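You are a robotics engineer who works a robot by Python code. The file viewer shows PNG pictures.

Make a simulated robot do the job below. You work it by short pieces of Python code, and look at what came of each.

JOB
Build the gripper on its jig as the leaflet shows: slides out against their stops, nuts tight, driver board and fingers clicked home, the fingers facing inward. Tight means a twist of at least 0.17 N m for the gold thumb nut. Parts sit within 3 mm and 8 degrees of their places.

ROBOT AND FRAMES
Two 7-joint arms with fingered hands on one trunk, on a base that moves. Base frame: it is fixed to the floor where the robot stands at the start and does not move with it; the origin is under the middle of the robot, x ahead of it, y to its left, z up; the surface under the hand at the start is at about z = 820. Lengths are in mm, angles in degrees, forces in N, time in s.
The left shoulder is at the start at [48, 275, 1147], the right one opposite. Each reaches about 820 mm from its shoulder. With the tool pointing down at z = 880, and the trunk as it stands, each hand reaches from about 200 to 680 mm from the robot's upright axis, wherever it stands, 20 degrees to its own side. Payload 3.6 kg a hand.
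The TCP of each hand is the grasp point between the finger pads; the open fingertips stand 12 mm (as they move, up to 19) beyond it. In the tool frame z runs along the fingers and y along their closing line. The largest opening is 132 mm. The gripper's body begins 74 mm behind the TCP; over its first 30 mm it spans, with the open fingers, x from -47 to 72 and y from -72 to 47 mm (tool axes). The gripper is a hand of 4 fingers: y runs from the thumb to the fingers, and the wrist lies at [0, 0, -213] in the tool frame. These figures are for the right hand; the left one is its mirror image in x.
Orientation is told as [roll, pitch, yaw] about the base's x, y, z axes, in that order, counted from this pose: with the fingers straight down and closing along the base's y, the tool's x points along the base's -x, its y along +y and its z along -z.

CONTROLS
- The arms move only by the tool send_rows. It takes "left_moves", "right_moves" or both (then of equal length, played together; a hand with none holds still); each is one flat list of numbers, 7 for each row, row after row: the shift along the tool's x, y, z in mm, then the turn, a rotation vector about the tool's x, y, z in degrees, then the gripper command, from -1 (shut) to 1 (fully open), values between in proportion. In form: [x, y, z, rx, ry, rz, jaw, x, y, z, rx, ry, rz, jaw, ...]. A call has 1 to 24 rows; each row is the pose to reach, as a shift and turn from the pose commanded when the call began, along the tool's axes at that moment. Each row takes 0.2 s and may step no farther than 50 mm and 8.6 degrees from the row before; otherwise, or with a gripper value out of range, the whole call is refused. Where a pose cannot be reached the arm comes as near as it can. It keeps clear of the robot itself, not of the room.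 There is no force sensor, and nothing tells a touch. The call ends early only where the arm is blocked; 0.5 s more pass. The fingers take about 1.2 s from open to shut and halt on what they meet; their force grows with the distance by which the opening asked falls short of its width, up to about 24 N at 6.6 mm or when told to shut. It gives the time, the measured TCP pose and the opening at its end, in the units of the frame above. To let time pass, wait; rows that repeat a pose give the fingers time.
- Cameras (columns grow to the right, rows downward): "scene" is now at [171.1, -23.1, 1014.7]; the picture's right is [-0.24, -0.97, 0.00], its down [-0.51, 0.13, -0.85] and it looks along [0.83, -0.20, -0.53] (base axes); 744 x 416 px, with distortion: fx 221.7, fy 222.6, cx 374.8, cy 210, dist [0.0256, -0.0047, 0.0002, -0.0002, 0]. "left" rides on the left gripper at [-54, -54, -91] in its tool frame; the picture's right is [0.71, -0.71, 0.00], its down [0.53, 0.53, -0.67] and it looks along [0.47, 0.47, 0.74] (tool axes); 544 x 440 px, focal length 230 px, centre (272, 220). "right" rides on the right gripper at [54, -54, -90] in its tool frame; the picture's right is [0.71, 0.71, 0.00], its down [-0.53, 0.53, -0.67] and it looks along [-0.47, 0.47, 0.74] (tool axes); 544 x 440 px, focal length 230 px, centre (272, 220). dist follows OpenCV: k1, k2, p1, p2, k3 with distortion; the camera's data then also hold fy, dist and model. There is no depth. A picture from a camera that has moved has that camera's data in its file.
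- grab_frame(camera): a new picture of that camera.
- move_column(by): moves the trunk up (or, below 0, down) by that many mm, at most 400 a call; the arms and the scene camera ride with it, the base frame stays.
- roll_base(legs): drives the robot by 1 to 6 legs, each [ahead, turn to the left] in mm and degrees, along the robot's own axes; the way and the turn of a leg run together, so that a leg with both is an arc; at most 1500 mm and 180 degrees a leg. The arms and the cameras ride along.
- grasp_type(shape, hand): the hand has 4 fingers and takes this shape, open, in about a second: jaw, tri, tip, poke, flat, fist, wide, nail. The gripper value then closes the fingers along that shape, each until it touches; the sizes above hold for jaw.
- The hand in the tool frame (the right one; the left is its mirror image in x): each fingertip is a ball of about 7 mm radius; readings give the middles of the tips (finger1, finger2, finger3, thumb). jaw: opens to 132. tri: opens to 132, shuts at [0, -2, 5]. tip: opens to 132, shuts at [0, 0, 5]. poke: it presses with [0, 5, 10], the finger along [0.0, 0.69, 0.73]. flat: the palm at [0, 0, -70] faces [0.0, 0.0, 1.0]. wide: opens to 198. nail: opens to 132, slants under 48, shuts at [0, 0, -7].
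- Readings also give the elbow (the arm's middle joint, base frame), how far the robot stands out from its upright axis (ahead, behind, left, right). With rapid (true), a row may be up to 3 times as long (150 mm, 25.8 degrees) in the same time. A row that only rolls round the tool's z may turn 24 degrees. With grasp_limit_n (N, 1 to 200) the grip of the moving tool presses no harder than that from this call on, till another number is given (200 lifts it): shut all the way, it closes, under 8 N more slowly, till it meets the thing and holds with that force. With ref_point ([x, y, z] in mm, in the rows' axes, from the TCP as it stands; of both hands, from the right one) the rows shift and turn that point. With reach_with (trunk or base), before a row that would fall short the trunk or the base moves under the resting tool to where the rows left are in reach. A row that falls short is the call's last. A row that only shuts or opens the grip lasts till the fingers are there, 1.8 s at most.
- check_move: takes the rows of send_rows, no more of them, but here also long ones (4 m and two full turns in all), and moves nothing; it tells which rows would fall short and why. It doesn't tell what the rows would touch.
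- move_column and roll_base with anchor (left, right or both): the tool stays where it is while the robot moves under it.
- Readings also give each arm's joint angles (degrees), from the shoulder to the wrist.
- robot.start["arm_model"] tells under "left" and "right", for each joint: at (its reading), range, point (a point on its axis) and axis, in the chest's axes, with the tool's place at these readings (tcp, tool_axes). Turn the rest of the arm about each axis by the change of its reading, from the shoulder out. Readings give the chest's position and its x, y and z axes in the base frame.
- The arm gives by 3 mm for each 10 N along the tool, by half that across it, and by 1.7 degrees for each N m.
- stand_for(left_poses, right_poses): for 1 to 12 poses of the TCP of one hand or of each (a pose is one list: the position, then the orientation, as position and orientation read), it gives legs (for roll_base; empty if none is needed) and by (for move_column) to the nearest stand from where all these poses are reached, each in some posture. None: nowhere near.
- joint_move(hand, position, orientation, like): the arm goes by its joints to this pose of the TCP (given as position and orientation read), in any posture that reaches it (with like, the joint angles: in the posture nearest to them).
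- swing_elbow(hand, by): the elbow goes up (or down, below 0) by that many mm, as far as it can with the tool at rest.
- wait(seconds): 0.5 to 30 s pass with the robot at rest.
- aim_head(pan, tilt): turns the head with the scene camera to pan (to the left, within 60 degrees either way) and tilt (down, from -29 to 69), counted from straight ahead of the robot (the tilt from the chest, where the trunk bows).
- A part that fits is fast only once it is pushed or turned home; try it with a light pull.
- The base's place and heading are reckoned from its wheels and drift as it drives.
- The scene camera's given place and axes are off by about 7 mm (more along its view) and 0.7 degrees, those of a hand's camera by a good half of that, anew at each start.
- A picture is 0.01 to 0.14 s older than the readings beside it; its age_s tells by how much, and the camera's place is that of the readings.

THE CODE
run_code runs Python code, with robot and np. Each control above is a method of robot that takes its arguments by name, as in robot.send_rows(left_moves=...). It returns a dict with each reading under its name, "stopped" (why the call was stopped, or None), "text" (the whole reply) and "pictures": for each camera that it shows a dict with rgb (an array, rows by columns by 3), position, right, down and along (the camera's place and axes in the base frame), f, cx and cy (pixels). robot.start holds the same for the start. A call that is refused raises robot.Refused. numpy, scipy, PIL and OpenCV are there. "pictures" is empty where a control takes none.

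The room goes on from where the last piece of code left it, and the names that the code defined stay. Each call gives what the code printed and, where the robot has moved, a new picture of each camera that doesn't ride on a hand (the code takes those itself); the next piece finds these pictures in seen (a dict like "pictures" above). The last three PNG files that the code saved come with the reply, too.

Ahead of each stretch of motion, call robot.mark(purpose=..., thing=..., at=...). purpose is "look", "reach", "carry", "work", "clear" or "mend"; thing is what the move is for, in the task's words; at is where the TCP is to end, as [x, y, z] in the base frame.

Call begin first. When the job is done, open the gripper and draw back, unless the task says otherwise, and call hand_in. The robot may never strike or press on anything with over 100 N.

Request:
begin()

```text
The code runs in /workdir/runs/start0.
t: 0.0
left_position: [447.1, 80.8, 1130.1]
left_orientation: [0.1, 0.2, 0.0]
left_grip_width: 132.1
left_shape: jaw
left_fingertips: [[-73.0, 0.3, 5.4], [0.2, 73.3, 4.4], [73.0, 1.2, 5.1], [0.3, -72.5, 4.7]]
left_joint angles: [105.3, 38.2, -61.7, 84.2, -73.0, 107.3, -17.1]
left_elbow: [338.3, 331.6, 1253.4]
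right_position: [428.5, -355.4, 1098.0]
right_orientation: [0.0, 0.2, 0.1]
right_grip_width: 131.9
right_shape: jaw
right_fingertips: [[71.4, -0.7, 4.6], [-0.1, 71.9, 5.0], [-71.1, 0.3, 5.1], [-0.1, -73.0, 5.2]]
right_joint angles: [76.0, 74.9, -39.9, 101.6, -77.5, 115.2, 137.6]
right_elbow: [231.3, -525.4, 1186.6]
trunk travel left (down, up): [-400.0, 276.0]
robot x, y, heading: [2.2, -0.4, -0.1]
stands out: [527.0, 252.0, 399.0, 599.0]
chest position: [7.3, -0.1, 1123.8]
chest axes: [[0.9992, 0.0, -0.039], [0.0, 1.0, 0.0], [0.039, 0.0, 0.9992]]
head pan, tilt: [-13.8, 31.6]
at 0 s; pictures: scene
```

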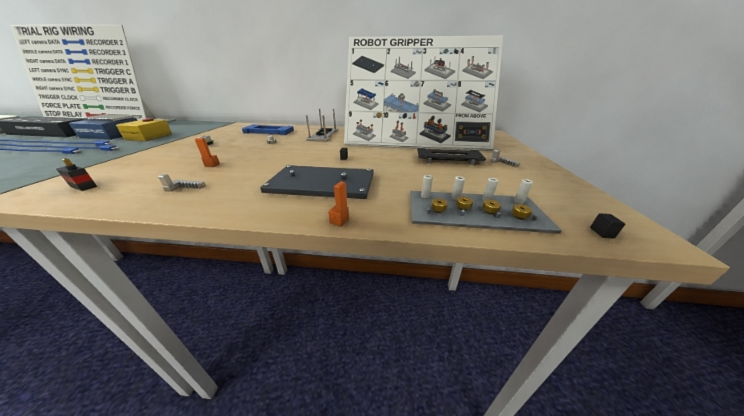

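```python
from PIL import Image
import cv2, json
print(robot.start.keys())
for c in ['scene','left','right']:
    r=robot.grab_frame(camera=c)
    p=r['pictures'][c]
    print(c,{k:v for k,v in p.items() if k!='rgb'})
    if c=='scene':
        Image.fromarray(p['rgb']).save('scene0.png')
        im=Image.fromarray(p['rgb']).crop((335,25,515,175)).resize((1440,1200),Image.LANCZOS); im.save('leaf.png')
    else:
        Image.fromarray(p['rgb']).resize((1088,880),Image.LANCZOS).save(c+'0.png')
print(robot.start['arm_model'])
```

```text
dict_keys(['stopped', 'text', 't', 'left_position', 'left_orientation', 'left_grip_width', 'left_shape', 'left_fingertips', 'left_joint angles', 'left_elbow', 'right_position', 'right_orientation', 'right_grip_width', 'right_shape', 'right_fingertips', 'right_joint angles', 'right_elbow', 'trunk travel left (down, up)', 'robot x, y, heading', 'stands out', 'chest position', 'chest axes', 'head pan, tilt', 'pictures', 'arm_model'])
scene {'position': array([ 171.1,  -23.1, 1014.7]), 'right': array([-2.388e-01, -9.711e-01,  2.000e-04]), 'down': array([-0.5101,  0.1253, -0.8509]), 'along': array([ 0.8263, -0.2033, -0.5253]), 'f': 221.7, 'cx': 374.8, 'cy': 210.0, 'fy': 222.6, 'dist': array([ 0.0256, -0.0047,  0.0002, -0.0002,  0.    ]), 'model': 'radial', 'age_s': 0.124}
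left {'position': array([ 500.8,   25.1, 1220.1]), 'right': array([-0.706 , -0.7082,  0.0013]), 'down': array([-0.5263,  0.5258,  0.6683]), 'along': array([-0.474 ,  0.4711, -0.7439]), 'f': 229.6, 'cx': 272.0, 'cy': 220.0, 'age_s': 0.118}
right {'position': array([ 373.2, -408.6, 1187.9]), 'right': array([-0.7069,  0.7073,  0.0011]), 'down': array([0.5269, 0.5256, 0.6679]), 'along': array([ 0.4718,  0.4727, -0.7443]), 'f': 229.6, 'cx': 272.0, 'cy': 220.0, 'age_s': 0.114}
{'left': {'at': [105.33, 38.24, -61.68, 84.18, -73.03, 107.27, -17.11], 'range': [[-66.0, 170.0], [-23.0, 147.0], [-147.0, 147.0], [2.0, 144.0], [-164.0, 164.0], [-115.0, 115.0], [-172.0, 172.0]], 'point': [[18.9, 214.6, 1.5], [38.2, 275.1, 25.8], [122.5, 300.4, 57.8], [324.2, 331.9, 140.7], [374.6, 258.4, 178.1], [427.4, 79.7, 238.4], [429.5, 79.7, 183.4]], 'axis': [[0.0003, -0.9553, -0.2955], [-0.2652, -0.285, 0.9211], [-0.8998, -0.2702, -0.3426], [0.3978, -0.1854, -0.8985], [-0.2695, 0.9125, -0.3076], [0.9549, 0.2946, 0.0372], [-0.0389, 0.0, 0.9992]], 'slides': [False, False, False, False, False, False, False], 'tcp': [435.7, 79.7, 25.7], 'tool_axes': [[-0.9992, -0.0003, -0.0389], [-0.0003, 1.0, 0.0], [0.0389, 0.0, -0.9992]]}, 'right': {'at': [75.98, 74.87, -39.91, 101.56, -77.51, 115.22, 137.59], 'range': [[-66.0, 170.0], [-23.0, 147.0], [-147.0, 147.0], [2.0, 144.0], [-164.0, 164.0], [-115.0, 115.0], [-172.0, 172.0]], 'point': [[18.9, -214.5, 1.5], [38.4, -278.1, 16.1], [86.9, -357.2, 27.9], [220.9, -527.1, 69.7], [294.5, -486.7, 117.5], [410.7, -355.9, 205.6], [412.8, -355.9, 150.6]], 'axis': [[-0.0003, -0.9553, 0.2956], [-0.2414, -0.2867, -0.9271], [0.5186, -0.8456, 0.1265], [-0.4743, -0.1614, 0.8655], [0.5931, 0.668, 0.4495], [-0.7379, 0.6744, -0.0286], [0.0388, 0.0, -0.9992]], 'slides': [False,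 False, False, False, False, False, False], 'tcp': [418.9, -355.9, -7.2], 'tool_axes': [[-0.9992, 0.0, -0.0388], [0.0, 1.0, 0.0], [0.0388, 0.0, -0.9992]]}}
at 0 s; pictures: leaf.png, left0.png, right0.png
```

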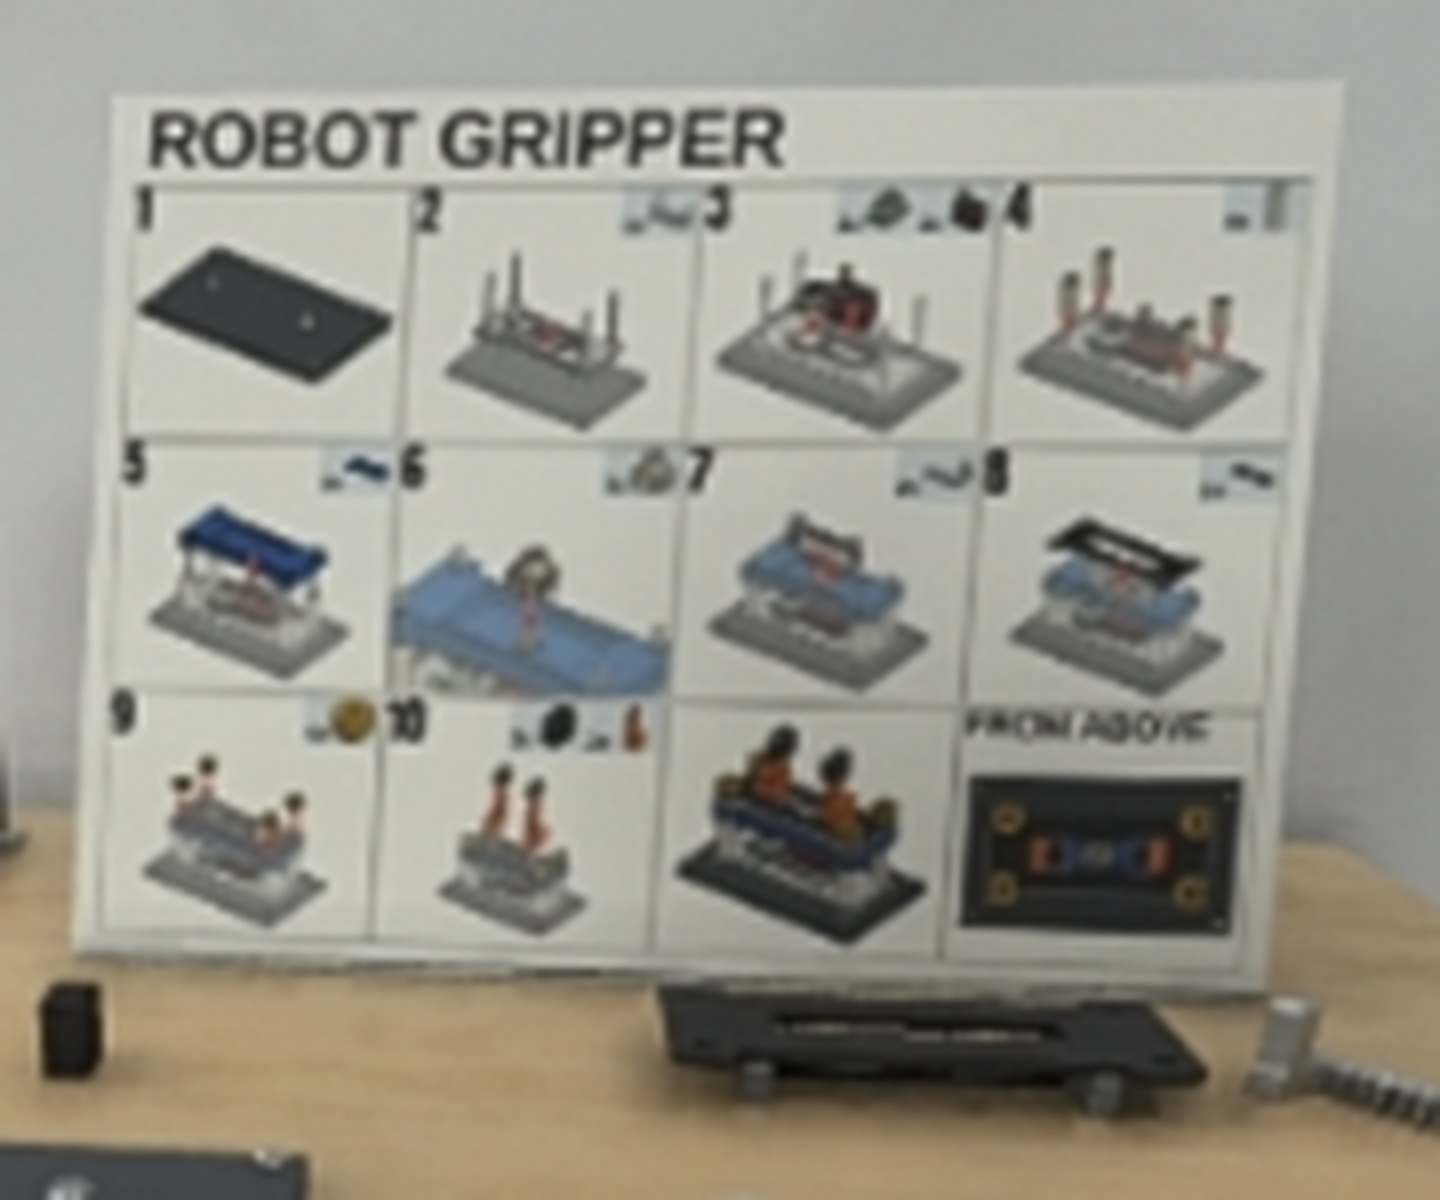

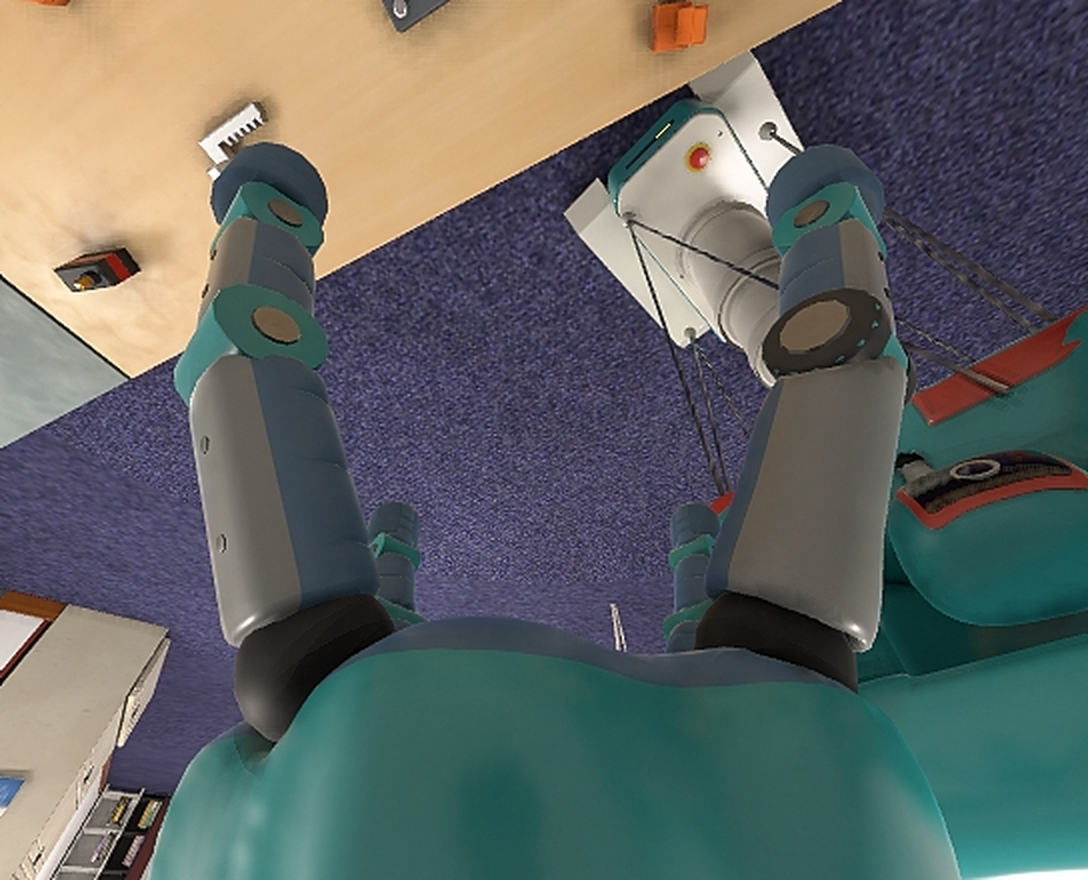

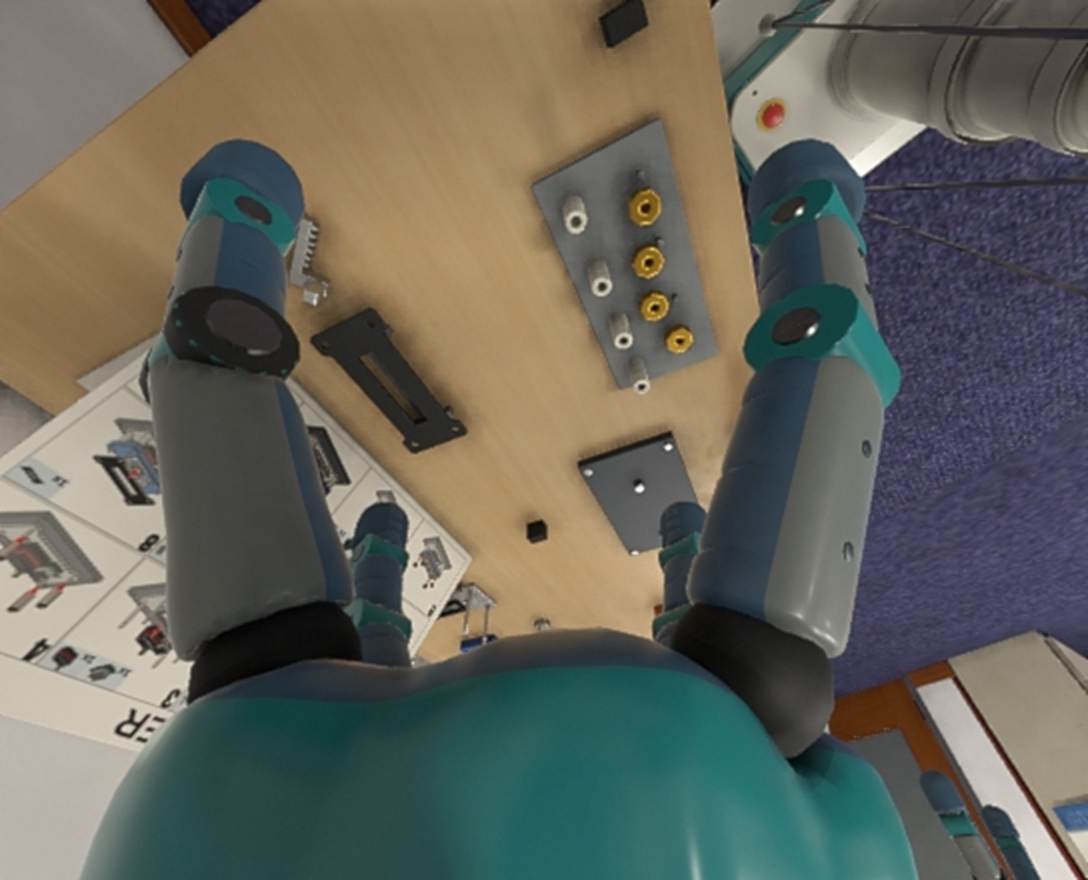

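```python
S0=robot.grab_frame(camera='scene')['pictures']['scene']
def crop(p,box,s=6,name='c.png'):
    rgb=p['rgb'] if isinstance(p,dict) else p
    im=Image.fromarray(rgb).crop(box); im=im.resize((int(im.width*s),int(im.height*s)),Image.BICUBIC); im.save(name); return im
crop(S0,(40,95,340,235),5,'a.png');crop(S0,(330,130,640,250),5,'b.png');crop(S0,(180,95,360,175),8,'c.png')
```

```text
at 0 s; pictures: a.png, b.png, c.png
```

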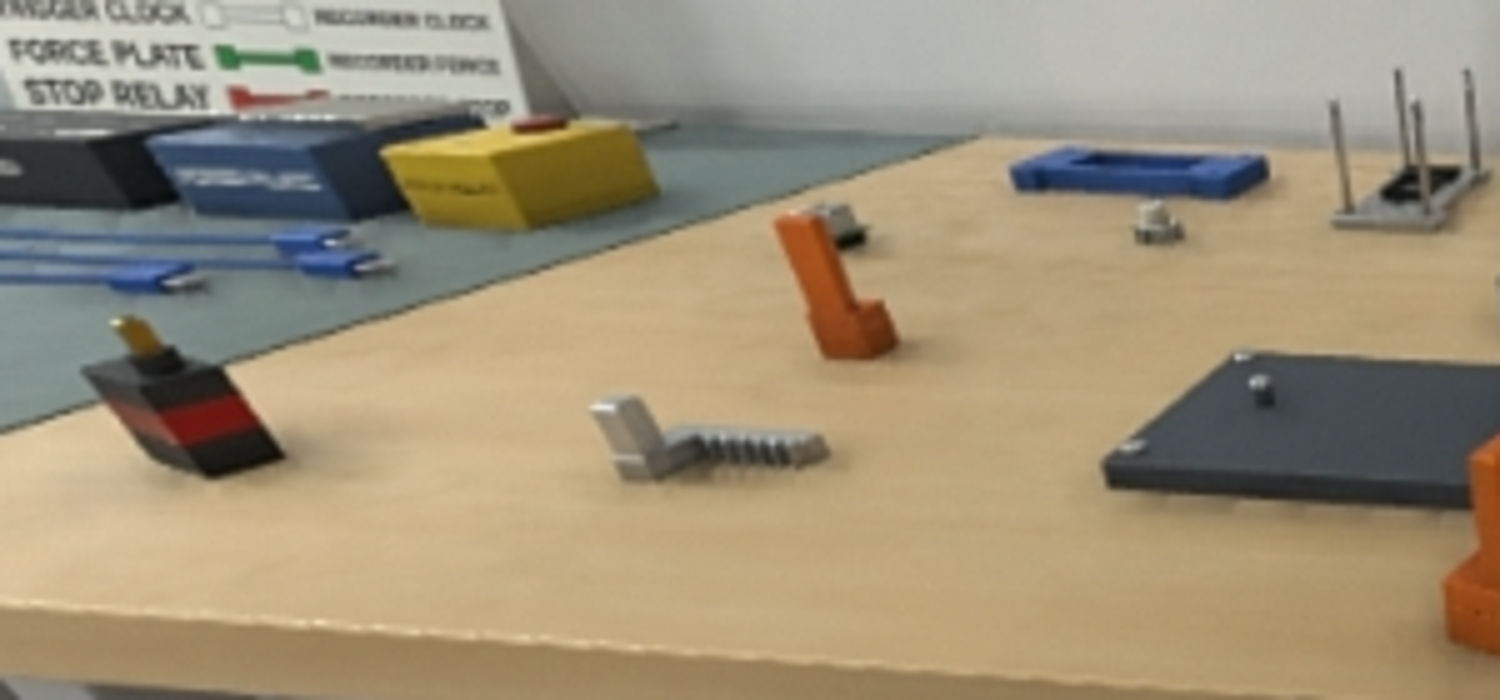

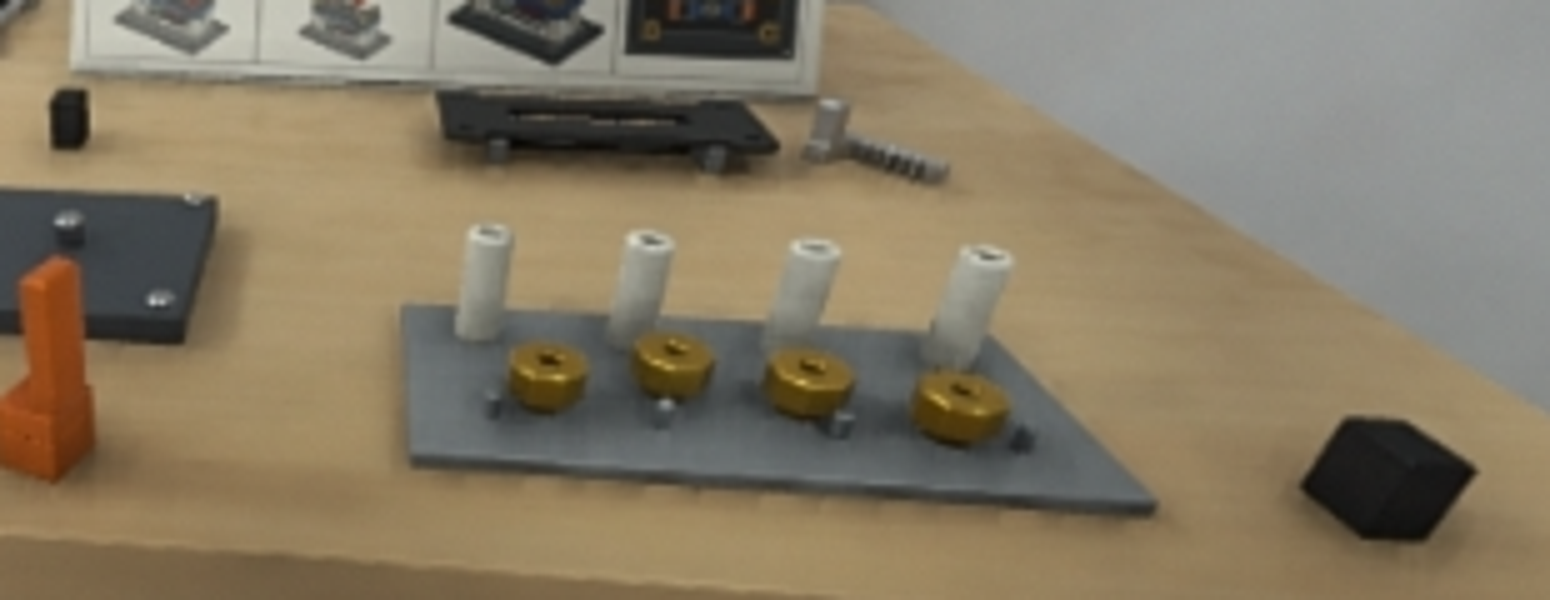

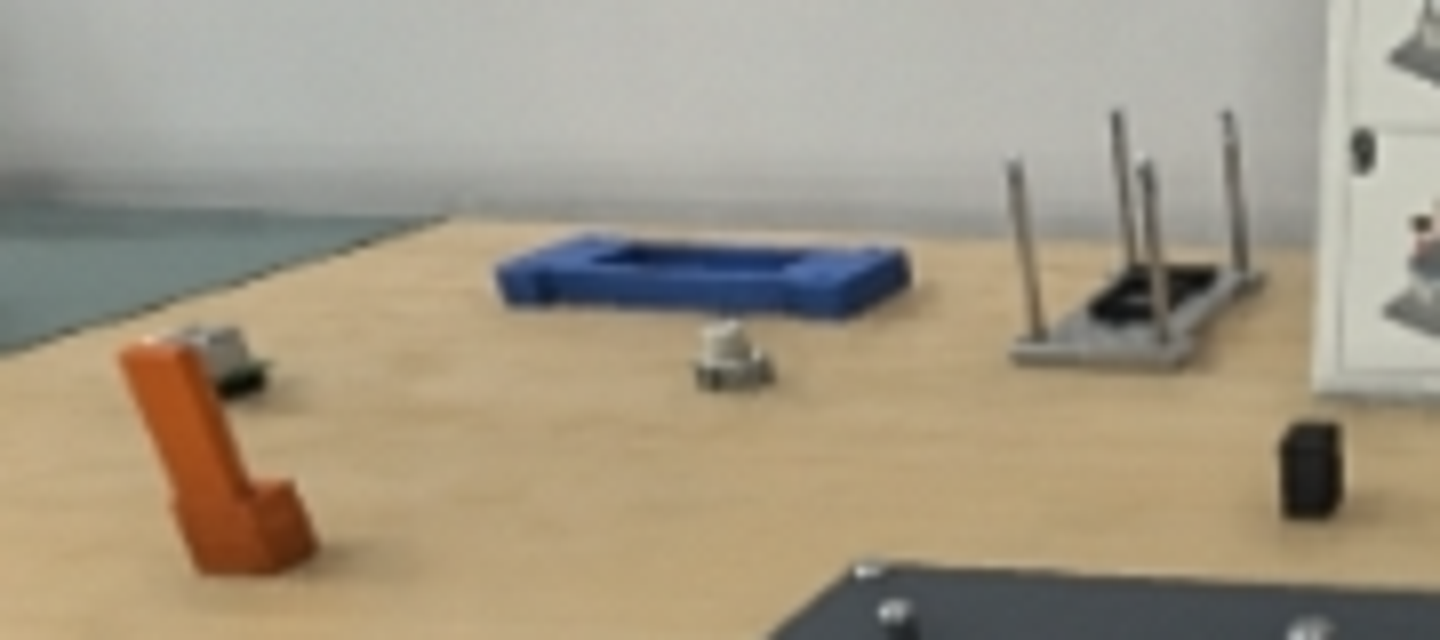

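```python
from scipy.spatial.transform import Rotation as Rot
np.set_printoptions(precision=2,suppress=True,linewidth=150)
def Rcam(p): 
    M=np.array([p['right'],p['down'],p['along']]).T
    U,_,Vt=np.linalg.svd(M); return U@Vt
def Kof(p): return np.array([[p['f'],0,p['cx']],[0,p.get('fy',p['f']),p['cy']],[0,0,1.]])
def ray(p,u,v):
    d=p.get('dist',np.zeros(5))
    xy=cv2.undistortPoints(np.array([[[u,v]]],float),Kof(p),np.array(d,float))[0,0]
    r=Rcam(p)@np.array([xy[0],xy[1],1]); return r/np.linalg.norm(r)
def onz(p,u,v,z):
    r=ray(p,u,v); o=np.array(p['position']); return o+r*(z-o[2])/r[2]
def proj(p,X):
    X=np.atleast_2d(np.array(X,float)); Xc=(X-p['position'])@Rcam(p)
    uv,_=cv2.projectPoints(Xc,np.zeros(3),np.zeros(3),Kof(p),np.array(p.get('dist',np.zeros(5)),float)); return uv[:,0,:]
def tri(obs):
    A=np.zeros((3,3));b=np.zeros(3)
    for p,u,v in obs:
        r=ray(p,u,v);M=np.eye(3)-np.outer(r,r);A+=M;b+=M@p['position']
    X=np.linalg.solve(A,b)
    return X,[np.round(proj(p,X)[0]-[u,v],1) for p,u,v in obs]
L0=robot.grab_frame(camera='left')['pictures']['left'];R0=robot.grab_frame(camera='right')['pictures']['right']
for n,(u,v) in dict(jigFL=(261,192),jigFR=(367,198),jigBL=(289,169),jigBR=(373,173),motor=(82,188),rack1=(168,190),rack1e=(204,187),fing1=(211,165),fing2=(339,222),board=(208,144),pinion=(271,143),blueL=(243,133),blueR=(286,134),baseF=(317,140),baseB=(330,131),pad1=(344,159),pad2=(607,234),covL=(420,163),covR=(484,165),rack2=(494,162),rack2e=(519,166),trayFL=(412,224),trayFR=(561,232),leafL=(344,144),leafR=(493,149),tabFR=(729,268),tabFL=(0,214),tabBL=(236,122)).items():
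    print(n,onz(S0,u,v,820))
print(tri([(S0,439.6,201.5),(R0,340,170)]))
print(tri([(S0,523,208),(R0,323,104)]))
print(tri([(S0,527,181.5),(R0,287.5,110.5)]))
print(tri([(S0,343.5,174),(R0,319.5,243)]))
print(tri([(S0,362,190),(R0,334,223.5)]))
```

```text
jigFL [592.49  96.94 820.  ]
jigFR [521.24 -94.53 820.  ]
jigBL [704.53  54.81 820.  ]
jigBR [ 634.08 -132.76  820.  ]
motor [689.69 428.78 820.  ]
rack1 [642.44 268.66 820.  ]
rack1e [641.57 208.55 820.  ]
fing1 [774.65 239.54 820.  ]
fing2 [456.54 -36.69 820.  ]
board [982.24 314.79 820.  ]
pinion [953.72 128.08 820.  ]
blueL [1120.08  246.96  820.  ]
blueR [1071.2    92.49  820.  ]
baseF [959.56 -15.9  820.  ]
baseB [1085.69  -68.35  820.  ]
pad1 [745.79 -80.39 820.  ]
pad2 [ 338.22 -398.71  820.  ]
covL [ 669.32 -263.6   820.  ]
covR [ 617.34 -409.89  820.  ]
rack2 [ 629.73 -447.83  820.  ]
rack2e [ 590.45 -486.27  820.  ]
trayFL [ 424.83 -143.62  820.  ]
trayFR [ 356.59 -341.68  820.  ]
leafL [889.86 -98.39 820.  ]
leafR [ 726.83 -520.72  820.  ]
tabFR [ 257.75 -463.77  820.  ]
tabFL [606.52 475.88 820.  ]
tabBL [1354.32  328.04  820.  ]
(array([ 431.17, -189.73,  847.77]), [array([1. , 0.9]), array([-0.2,  1.2])])
(array([ 387.8 , -294.78,  848.65]), [array([-0.5, -0.3]), array([ 0.2, -0.6])])
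(array([ 424.56, -328.11,  869.86]), [array([-0.3, -0.1]), array([ 0.1, -0.3])])
(array([568.25, -62.78, 846.37]), [array([1.9, 2.2]), array([0.4, 2.4])])
(array([512.56, -85.99, 839.12]), [array([1.1, 1.2]), array([0.1, 1.3])])
at 0 s; pictures: none, as the robot has not moved
```

```python
import time
def P(x,y,z,yaw=0): return [x,y,z,0,0,yaw]
print(robot.stand_for(left_poses=[P(1020,-42,840,-20)])['text'])
print(robot.stand_for(left_poses=[P(1095,170,840,-20)])['text'])
print(robot.stand_for(left_poses=[P(1095,170,840,-20),P(608,-19,900,-20),P(1020,-42,840,-20)])['text'])
print(robot.stand_for(left_poses=[P(1095,170,840,-20),P(608,-19,900,-20),P(1020,-42,840,-20),P(690,429,840),P(982,315,840)],right_poses=[P(608,-19,900,-20),P(610,-465,830),P(338,-399,830)])['text'])
print(robot.check_move(left_moves=[-500,0,280,0,0,0,1])['text'])
```

```text
legs: [[0.0, -14.0], [309.2, 0.0], [0.0, -46.0]]
by: 0.0
legs: [[0.0, 21.8], [403.9, 0.0], [0.0, -81.8]]
by: 0.0
legs: [[0.0, 21.8], [403.9, 0.0], [0.0, -81.8]]
by: 0.0
legs: None
by: None
left hand would fall short: row 1 (row 1: the arm is stretched; short by 383.0 mm and 0.0 degrees; no clear posture reaches the last pose from here; it does with the base 450.0 mm ahead and 0.0 to the left; with reach_with the robot looks for a place from which the rows are in reach)
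left fingertips at the last pose, as now bent (base frame): [[1018.0, 80.0, 846.0], [945.0, 153.0, 846.0], [872.0, 80.0, 846.0], [945.0, 7.0, 846.0]]
at 0 s; pictures: scene
```

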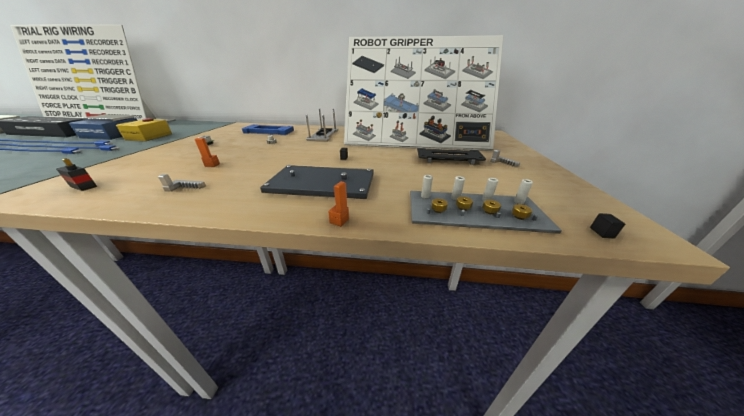

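```python
print('tray FR',tri([(S0,561,230.5),(R0,330,60)]))
print('tray BR',tri([(S0,528,197),(R0,266,93)]))
print('tray FL',tri([(S0,412,222),(R0,359,177.5)]))
print('pad1',tri([(S0,344,149),(R0,268,267.5)]))
print('pinion',tri([(S0,270.5,136),(R0,271,313)]))
print('motor shaft',tri([(S0,65,159),(L0,41,141)]))
print('finger2 top',tri([(S0,340,183),(L0,346,10)]))
print('cover FR',tri([(S0,485.5,159.5),(R0,185,153)]))
print('leaf BL',tri([(S0,344,144),(R0,236,279)]))
crop(R0,(180,240,340,335),8,'a.png');crop(L0,(0,0,380,200),4,'b.png')
```

```text
tray FR (array([ 349.93, -325.4 ,  831.44]), [array([-1.5, -0.6]), array([ 0.6, -1.5])])
tray BR (array([ 436.06, -356.83,  833.06]), [array([-0.3, -0.2]), array([ 0.1, -0.5])])
tray FL (array([ 417.98, -140.81,  828.  ]), [array([0.4, 0.4]), array([-0.1,  0.5])])
pad1 (array([710.86, -82.75, 850.44]), [array([1.8, 2.4]), array([0.5, 2.9])])
pinion (array([887.19, 106.03, 845.49]), [array([3.1, 3.7]), array([1.1, 3.9])])
motor shaft (array([642.  , 374.61, 887.04]), [array([5.9, 1.1]), array([-0. ,  3.8])])
finger2 top (array([446.75, -38.1 , 888.12]), [array([-3.5,  0.9]), array([ 4. , -4.3])])
cover FR (array([ 589.99, -388.55,  843.45]), [array([0.7, 0.6]), array([0. , 1.3])])
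leaf BL (array([824.61, -94.46, 833.12]), [array([1.1, 1.5]), array([0.3, 1.9])])
at 0 s; pictures: a.png, b.png
```

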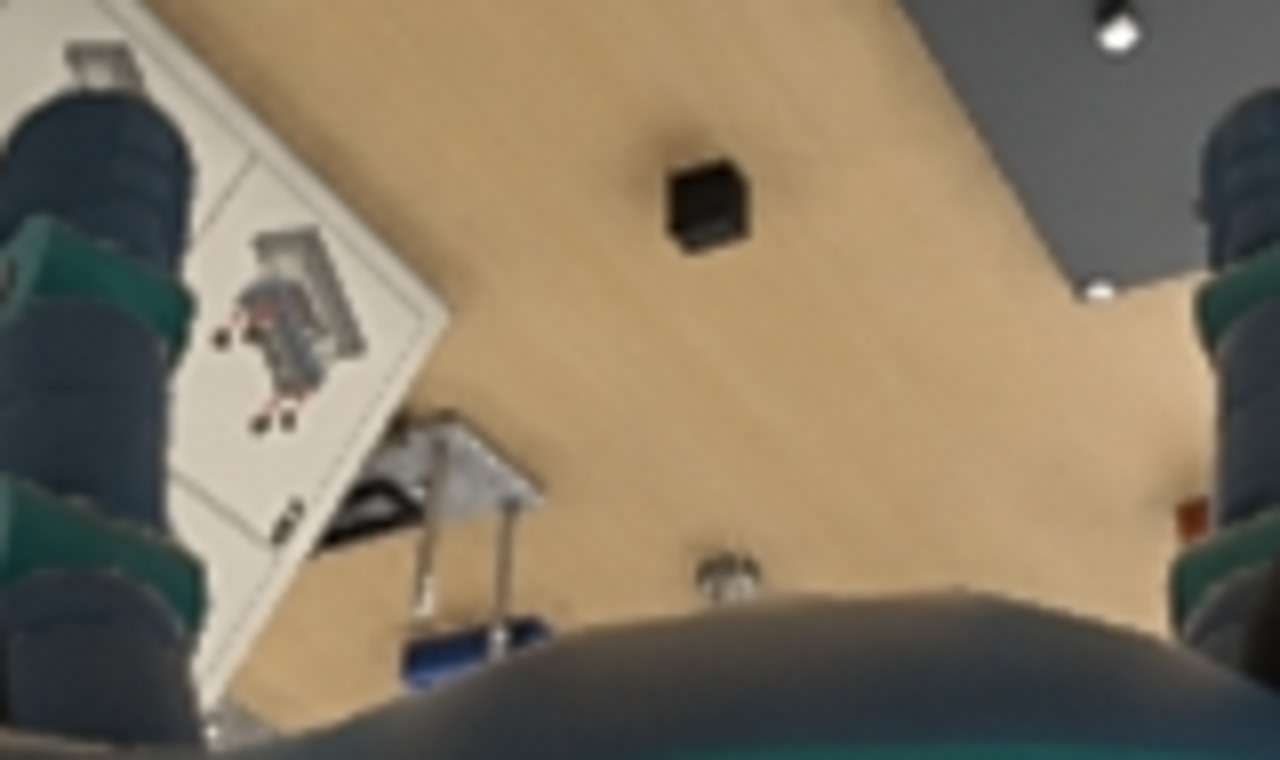

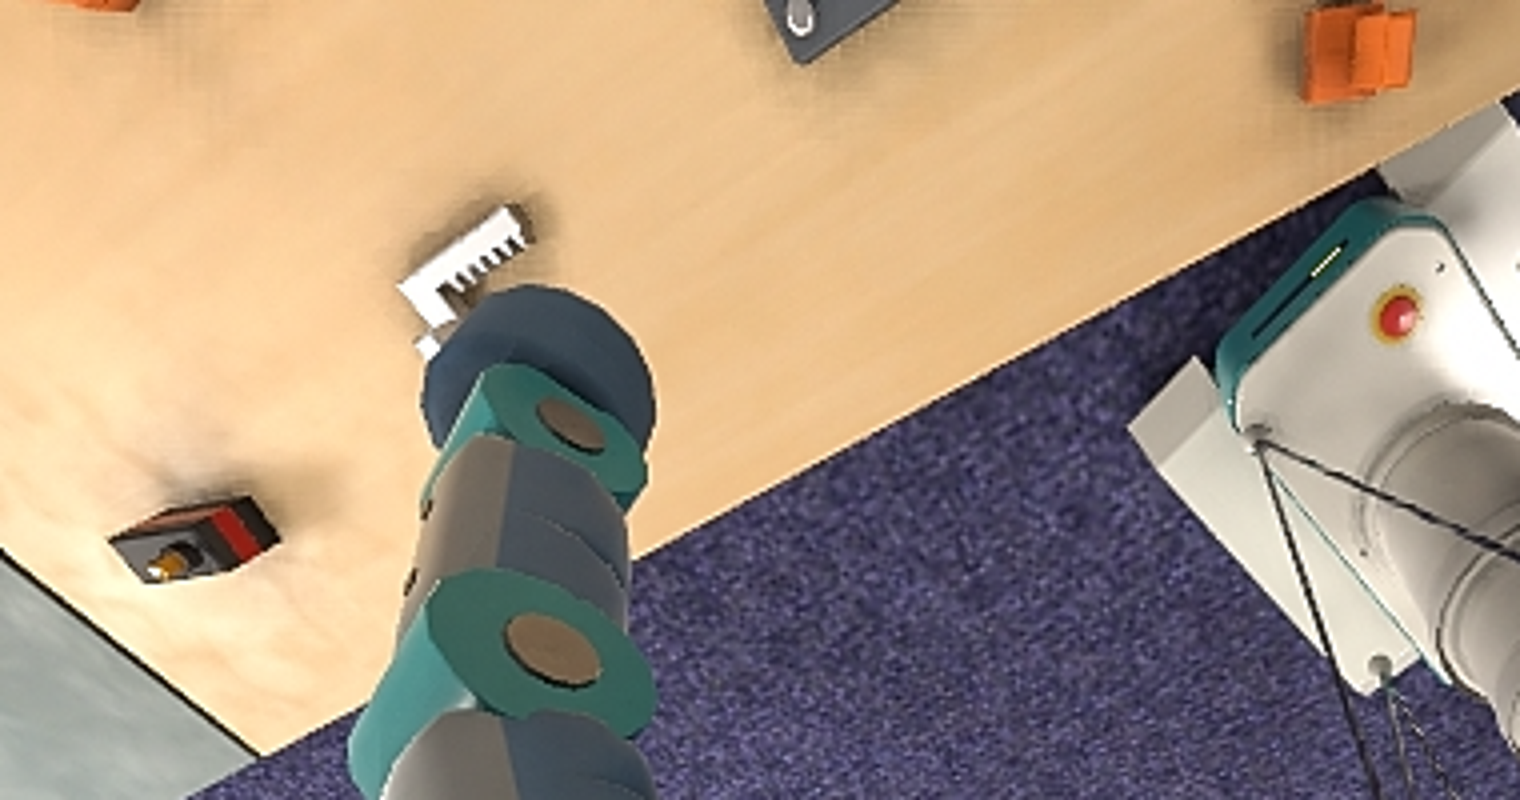

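```python
print('estop',tri([(L0,349,79),(R0,386,57.5)]))
print('anchorFR',tri([(L0,384,65),(R0,384,12)]))
print('anchorFL z=300', onz(L0,314,109,300))
crop(L0,(260,0,544,330),4,'a.png');crop(R0,(340,0,544,200),5,'b.png')
for z in (700,780,820,900,1000):
    print(z,[proj(L0,[x,0,z])[0].round(0) for x in (0,50,100,150,200)],[proj(R0,[x,0,z])[0].round(0) for x in (0,50,100,150,200)])
```

```text
estop (array([171.93, -52.16, 231.53]), [array([-0.3, -0.9]), array([ 1. , -0.5])])
anchorFR (array([ 121.37, -165.33,  232.03]), [array([-0.3, -1. ]), array([ 1.3, -0.7])])
anchorFL z=300 [200.03 100.45 300.  ]
700 [array([411., 184.]), array([403., 172.]), array([394., 159.]), array([384., 145.]), array([374., 130.])] [array([606.,  34.]), array([566.,  60.]), array([531.,  83.]), array([499., 104.]), array([471., 122.])]
780 [array([426., 202.]), array([418., 190.]), array([408., 176.]), array([398., 162.]), array([387., 145.])] [array([668.,  38.]), array([617.,  68.]), array([573.,  94.]), array([534., 117.]), array([499., 138.])]
820 [array([435., 213.]), array([426., 200.]), array([417., 186.]), array([407., 171.]), array([395., 154.])] [array([708.,  40.]), array([650.,  73.]), array([599., 101.]), array([555., 126.]), array([517., 147.])]
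900 [array([456., 238.]), array([447., 225.]), array([438., 211.]), array([427., 195.]), array([415., 177.])] [array([820.,  47.]), array([738.,  87.]), array([669., 120.]), array([611., 148.]), array([562., 172.])]
1000 [array([491., 281.]), array([483., 268.]), array([474., 254.]), array([463., 238.]), array([451., 218.])] [array([1081.,   63.]), array([930., 117.]), array([814., 158.]), array([722., 191.]), array([648., 218.])]
at 0 s; pictures: a.png, b.png
```

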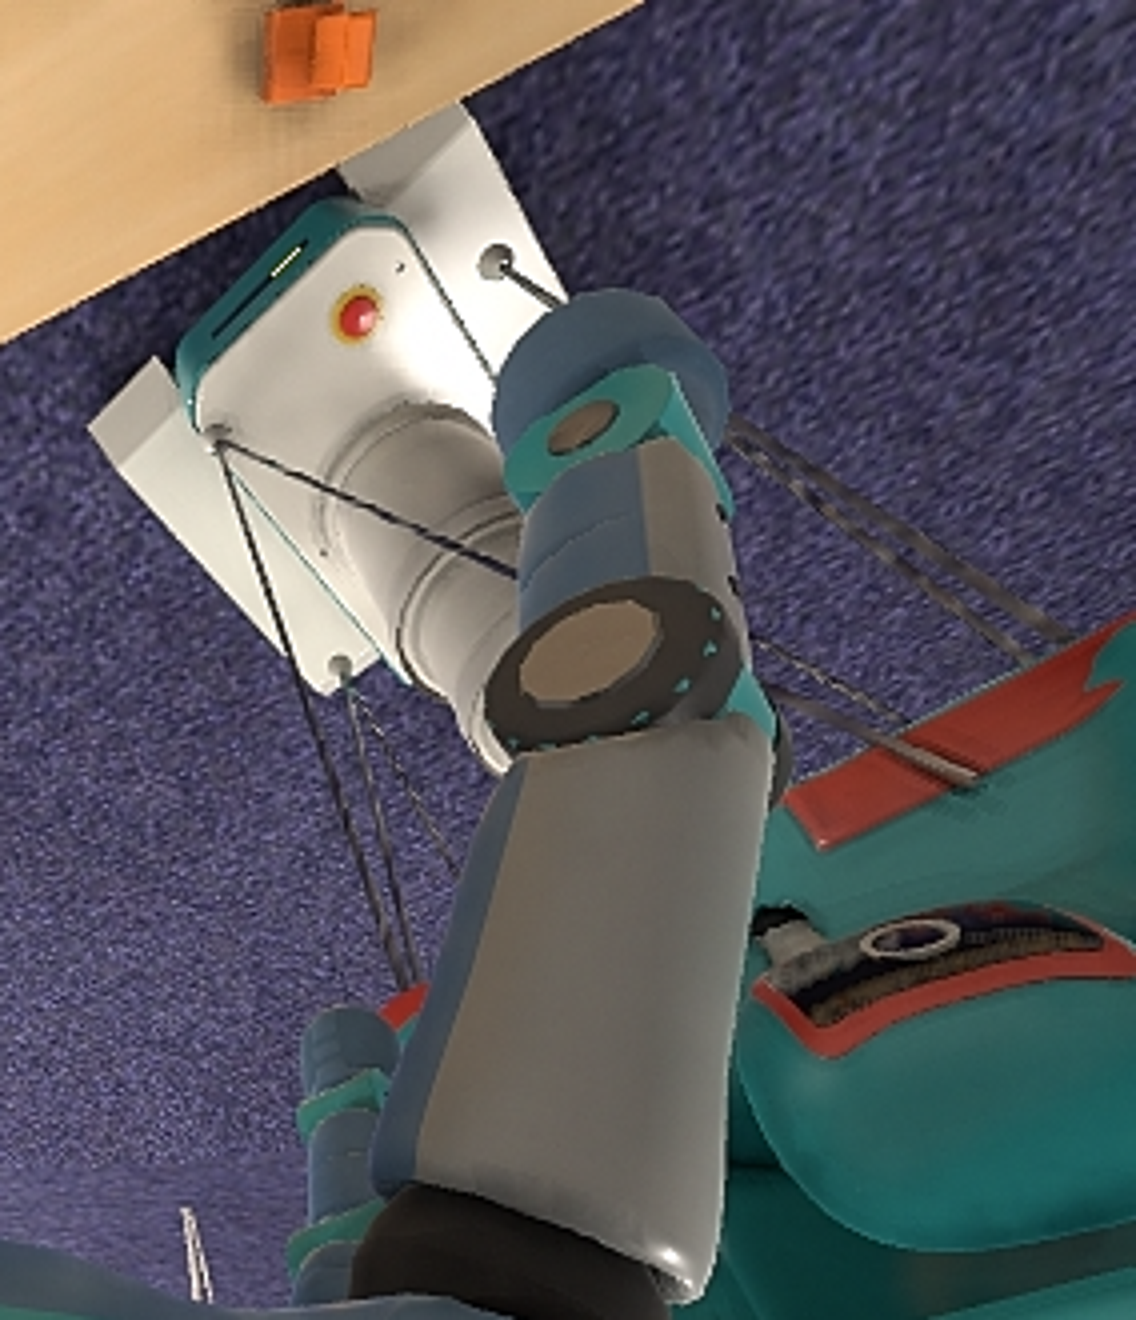

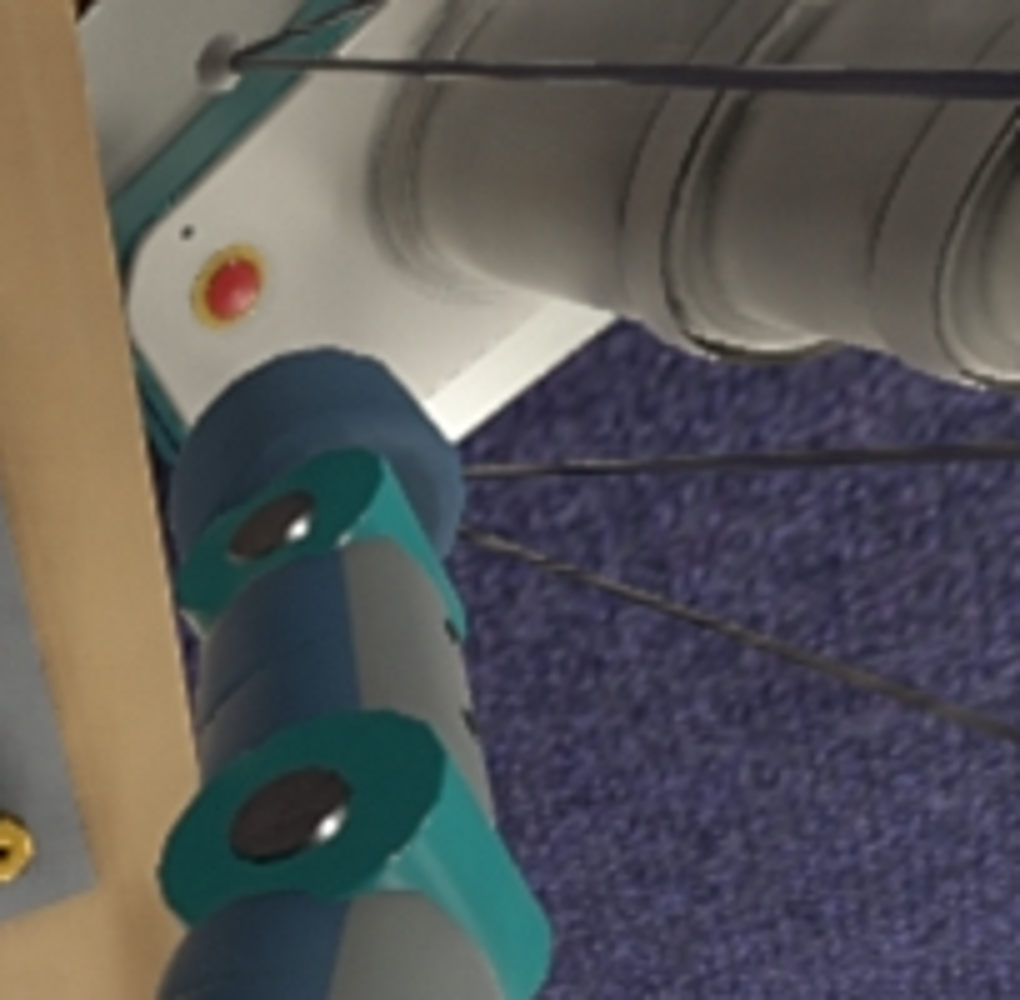

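```python
A=onz(L0,314,109,232);print('FL anchor',A)
def plane(p,a,b):
    n=np.cross(ray(p,*a),ray(p,*b));n/=np.linalg.norm(n);return n,n@p['position']
def line(pl1,pl2,zs):
    for z in zs:
        M=np.array([pl1[0][:2],pl2[0][:2]]);b=np.array([pl1[1]-pl1[0][2]*z,pl2[1]-pl2[0][2]*z]);print(z,np.linalg.solve(M,b))
print('cable A');line(plane(L0,(314,109),(503,194)),plane(R0,(432,95),(544,90)),(232,780,830,950,1000))
print('cable B');line(plane(L0,(314,109),(361,246)),plane(R0,(432,106),(544,147)),(232,780,830,950,1000))
print('cable C');line(plane(L0,(384,65),(526,159)),plane(R0,(384,12),(544,17)),(232,780,830,950,1000))
for z in (825,828,831): print(z,onz(S0,729,267,z),onz(S0,0,213,z),onz(L0,66,188,z),onz(L0,420,1,z),onz(R0,355,2,z),onz(R0,376,140,z))
```

```text
FL anchor [177.8  106.02 232.  ]
cable A
232 [183.15 108.32]
780 [128.33 -37.  ]
830 [123.33 -50.26]
950 [111.32 -82.08]
1000 [106.32 -95.34]
cable B
232 [184.32 103.79]
780 [109.48 145.78]
830 [102.65 149.61]
950 [ 86.26 158.8 ]
1000 [ 79.43 162.63]
cable C
232 [ 121.68 -163.17]
780 [ 109.13 -139.67]
830 [ 107.98 -137.53]
950 [ 105.24 -132.38]
1000 [ 104.09 -130.23]
825 [ 256.52 -454.76  825.  ] [599.04 466.22 825.  ] [610.52 512.14 825.  ] [ 378.56 -114.26  825.  ] [ 298.4 -348.2  825. ] [ 361.31 -181.92  825.  ]
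828 [ 255.17 -447.93  828.  ] [592.27 458.48 828.  ] [609.69 508.44 828.  ] [ 379.49 -113.2   828.  ] [ 299.02 -348.7   828.  ] [ 361.41 -183.79  828.  ]
831 [ 253.82 -441.11  831.  ] [585.51 450.74 831.  ] [608.86 504.74 831.  ] [ 380.42 -112.15  831.  ] [ 299.63 -349.2   831.  ] [ 361.51 -185.67  831.  ]
at 0 s; pictures: none, as the robot has not moved
```

```python
R00=np.diag([-1.,1,-1])
def Rof(o): return Rot.from_euler('xyz',o,degrees=True).as_matrix()@R00
def eul(R): return Rot.from_matrix(R@R00.T).as_euler('xyz',degrees=True)
ST=robot.start
def pose(h,r=None):
    r=r or ST; return np.array(r[h+'_position'],float),Rof(r[h+'_orientation'])
def rowof(p0,R0_,p,R,g): return list(R0_.T@(np.array(p)-p0))+list(Rot.from_matrix(R0_.T@R).as_rotvec(degrees=True))+[g]
def chk(h,p,R):
    p0,Rr=pose(h); r=robot.check_move(**{h+'_moves':[float(x) for x in rowof(p0,Rr,p,R,1)]}); return r['text'].split('\n')[0]
parts=dict(base=(935,304,850),blue=(933,518,845),pinion=(820,434,840),board=(782,611,840),fing1=(623,475,870),rack1=(503,430,840),motor=(483,616,860),jig=(557,187,850),jigtop=(530,187,1000),pad1=(703,179,845))
partsR=dict(jig=(557,187,850),jigtop=(530,187,1000),jigtopL=(530,250,960),cover=(697,-85,840),rack2=(709,-212,840),pad2=(443,-243,845),tray=(470,-90,850),fing2=(429,120,870))
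def rob(q,st):
    u,v,ph=st;c,s=np.cos(np.radians(ph)),np.sin(np.radians(ph));d=np.array(q[:2])-[u,v];return np.array([c*d[0]+s*d[1],-s*d[0]+c*d[1],q[2]])
st=(200,170,-20)
for h,pp in (('left',parts),('right',partsR)):
    for n,q in pp.items(): print(h,n,rob(q,st).round(0),chk(h,rob(q,st),Rof([0,0,0]))[:230])
```

```text
left base [645. 377. 850.] left hand would fall short: row 1 (row 1: the arm is stretched; short by 7.0 mm and 0.0 degrees; the last pose is in reach with the trunk moved by -50.0 mm; with reach_with the robot looks for a place from which the rows are in re
left blue [570. 578. 845.] every row is in reach
left pinion [492. 460. 840.] every row is in reach
left board [396. 613. 840.] every row is in reach
left fing1 [293. 431. 870.] every row is in reach
left rack1 [196. 348. 840.] left hand would fall short: row 1 (row 1: joint 4 at its end (1 is at the shoulder); short by 172.0 mm and 0.0 degrees; the last pose is in reach with the trunk moved by 100.0 mm; with reach_with the robot looks for a place from w
left motor [113. 516. 860.] left hand would fall short: row 1 (row 1: joint 4, 6 at its end (1 is at the shoulder); short by 291.0 mm and 0.0 degrees; another posture of the arm reaches the last pose; with reach_with the robot looks for a place from which th
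left jig [330. 138. 850.] every row is in reach
left jigtop [ 304.  129. 1000.] every row is in reach
left pad1 [470. 180. 845.] every row is in reach
right jig [330. 138. 850.] right hand would fall short: row 1 (row 1: the arm would meet the robot's body; short by 112.0 mm and 0.0 degrees; another posture of the arm reaches the last pose; with reach_with the robot looks for a place from which the rows a
right jigtop [ 304.  129. 1000.] right hand would fall short: row 1 (row 1: the arm would meet the robot's body; short by 25.0 mm and 0.0 degrees; another posture of the arm reaches the last pose; with reach_with the robot looks for a place from which the rows ar
right jigtopL [283. 188. 960.] right hand would fall short: row 1 (row 1: the arm would meet the robot's body; short by 100.0 mm and 0.0 degrees; no clear posture reaches the last pose from here; it does with the tool turned by [15.0, 0.0, 0.0] degrees about th
right cover [554. -70. 840.] every row is in reach
right rack2 [ 609. -185.  840.] every row is in reach
right pad2 [ 370. -305.  845.] every row is in reach
right tray [ 343. -152.  850.] every row is in reach
right fing2 [232.  31. 870.] right hand would fall short: row 1 (row 1: the arm would meet the robot's body; short by 60.0 mm and 0.0 degrees; another posture of the arm reaches the last pose; with reach_with the robot looks for a place from which the rows ar
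at 0 s; pictures: scene
```

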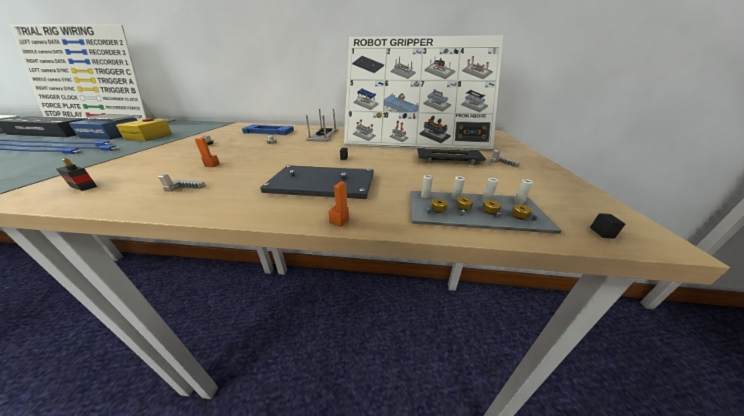

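```python
from scipy.optimize import least_squares
AM=robot.start['arm_model']
def fk_chest(h,q):
    m=AM[h];R=np.eye(3);t=np.zeros(3);pts=[]
    for i in range(7):
        a=np.array(m['axis'][i]);a=a/np.linalg.norm(a);p=np.array(m['point'][i]);pts.append(R@p+t)
        Ri=Rot.from_rotvec(a*np.radians(q[i]-m['at'][i])).as_matrix()
        t=R@(p-Ri@p)+t;R=R@Ri
    return R@np.array(m['tcp'])+t,R@np.array(m['tool_axes']).T,np.array(pts)
def chest(r=None):
    r=r or ST;return np.array(r['chest position']),np.array(r['chest axes']).T
def fk(h,q,ch=None):
    c,C=ch or chest();p,R,pts=fk_chest(h,q);return c+C@p,C@R,c+pts@C.T
def ik(h,p,R,q0,ch=None,w=0.02):
    rg=np.array(AM[h]['range']);q0=np.clip(q0,rg[:,0]+.1,rg[:,1]-.1)
    def f(q):
        a,B,_=fk(h,q,ch);return np.r_[a-p,3*Rot.from_matrix(B@R.T).as_rotvec(degrees=True),w*(q-q0)]
    s=least_squares(f,q0,bounds=(rg[:,0],rg[:,1]));e=f(s.x);return s.x,np.linalg.norm(e[:3]),np.linalg.norm(e[3:6])/3
for h in ('left','right'):
    p,R,pts=fk(h,ST[h+'_joint angles']);print(p,eul(R),pts[[1,3,5]],np.linalg.norm(pts[3]-pts[1]),np.linalg.norm(pts[5]-pts[3]))
# leaflet corners
print(tri([(S0,344,144),(R0,236,279)]))
for n,(u,v) in dict(BL=(344,144),BR=(493,149)).items(): print(n,onz(S0,u,v,829))
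# top corners: plane leaning back
print(tri([(S0,442,45),(R0,62,359)]))
print(tri([(S0,424.5,51),(R0,88,347)]))
print(tri([(S0,459.5,84),(R0,75,271)]))
```

```text
[ 443.36   79.51 1132.04] [ 0.06  0.08 -0.02] [[  46.48  275.   1148.08]
 [ 336.83  331.64 1251.53]
 [ 443.65   79.31 1344.9 ]] 313.39560676683095 289.48021370041954
[ 425.51 -355.96 1100.49] [ 0.   -0.04  0.01] [[  46.3  -278.2  1138.4 ]
 [ 230.62 -527.26 1184.96]
 [ 425.43 -355.97 1313.44]] 313.33269419205044 289.47888169046314
(array([824.61, -94.46, 833.12]), [array([1.1, 1.5]), array([0.3, 1.9])])
BL [856.64 -94.91 829.  ]
BR [ 701.14 -497.71  829.  ]
(array([ 832.85, -364.35, 1075.16]), [array([-0.5, -1.7]), array([ 0.3, -3.3])])
(array([ 859.17, -334.06, 1055.67]), [array([0.9, 2.2]), array([-0.1,  3.9])])
(array([ 789.01, -412.98,  983.12]), [array([0.6, 1. ]), array([0., 2.])])
at 0 s; pictures: none, as the robot has not moved
```

```python
for x,y,z in [(330,0,900),(330,60,900),(330,110,900),(360,60,900),(360,110,900),(390,110,900),(330,60,970),(360,110,970),(260,0,870)]:
    for yaw in (45,90,135):
        t=chk('right',[x,y,z],Rof([0,0,yaw]));print((x,y,z),yaw,t[:150].replace('right hand would fall short: row 1 (row 1:',''))
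```

```text
(330, 0, 900) 45 every row is in reach
(330, 0, 900) 90 every row is in reach
(330, 0, 900) 135 every row is in reach
(330, 60, 900) 45 every row is in reach
(330, 60, 900) 90 every row is in reach
(330, 60, 900) 135 every row is in reach
(330, 110, 900) 45  the arm would meet the other arm; short by 75.0 mm and 6.0 degrees; another posture of the arm reaches the 
(330, 110, 900) 90  the arm would meet the other arm; short by 75.0 mm and 13.0 degrees; another posture of the arm reaches the
(330, 110, 900) 135  the arm would meet the other arm; short by 75.0 mm and 20.0 degrees; the last pose is in reach with the tru
(360, 60, 900) 45  the arm would meet the other arm; short by 29.0 mm and 3.0 degrees; the last pose is in reach with the trun
(360, 60, 900) 90  the arm would meet the other arm; short by 29.0 mm and 6.0 degrees; the last pose is in reach with the trun
(360, 60, 900) 135  the arm would meet the other arm; short by 29.0 mm and 8.0 degrees; the last pose is in reach with the trun
(360, 110, 900) 45  the arm would meet the other arm; short by 86.0 mm and 7.0 degrees; the last pose is in reach with the trun
(360, 110, 900) 90  the arm would meet the other arm; short by 86.0 mm and 15.0 degrees; the last pose is in reach with the tru
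(360, 110, 900) 135  the arm would meet the other arm; short by 85.0 mm and 23.0 degrees; the last pose is in reach with the tru
(390, 110, 900) 45  the arm would meet the other arm; short by 117.0 mm and 10.0 degrees; the last pose is in reach with the tr
(390, 110, 900) 90  the arm would meet the other arm; short by 117.0 mm and 20.0 degrees; the last pose is in reach with the tr
(390, 110, 900) 135  the arm would meet the other arm; short by 81.0 mm and 22.0 degrees; the last pose is in reach with the tru
(330, 60, 970) 45 every row is in reach
(330, 60, 970) 90 every row is in reach
(330, 60, 970) 135 every row is in reach
(360, 110, 970) 45  the arm would meet the other arm; short by 79.0 mm and 7.0 degrees; the last pose is in reach with the trun
(360, 110, 970) 90  the arm would meet the other arm; short by 79.0 mm and 14.0 degrees; the last pose is in reach with the tru
(360, 110, 970) 135  the arm would meet the other arm; short by 78.0 mm and 22.0 degrees; the last pose is in reach with the tru
(260, 0, 870) 45 every row is in reach
(260, 0, 870) 90 every row is in reach
(260, 0, 870) 135 every row is in reach
at 0 s; pictures: scene
```

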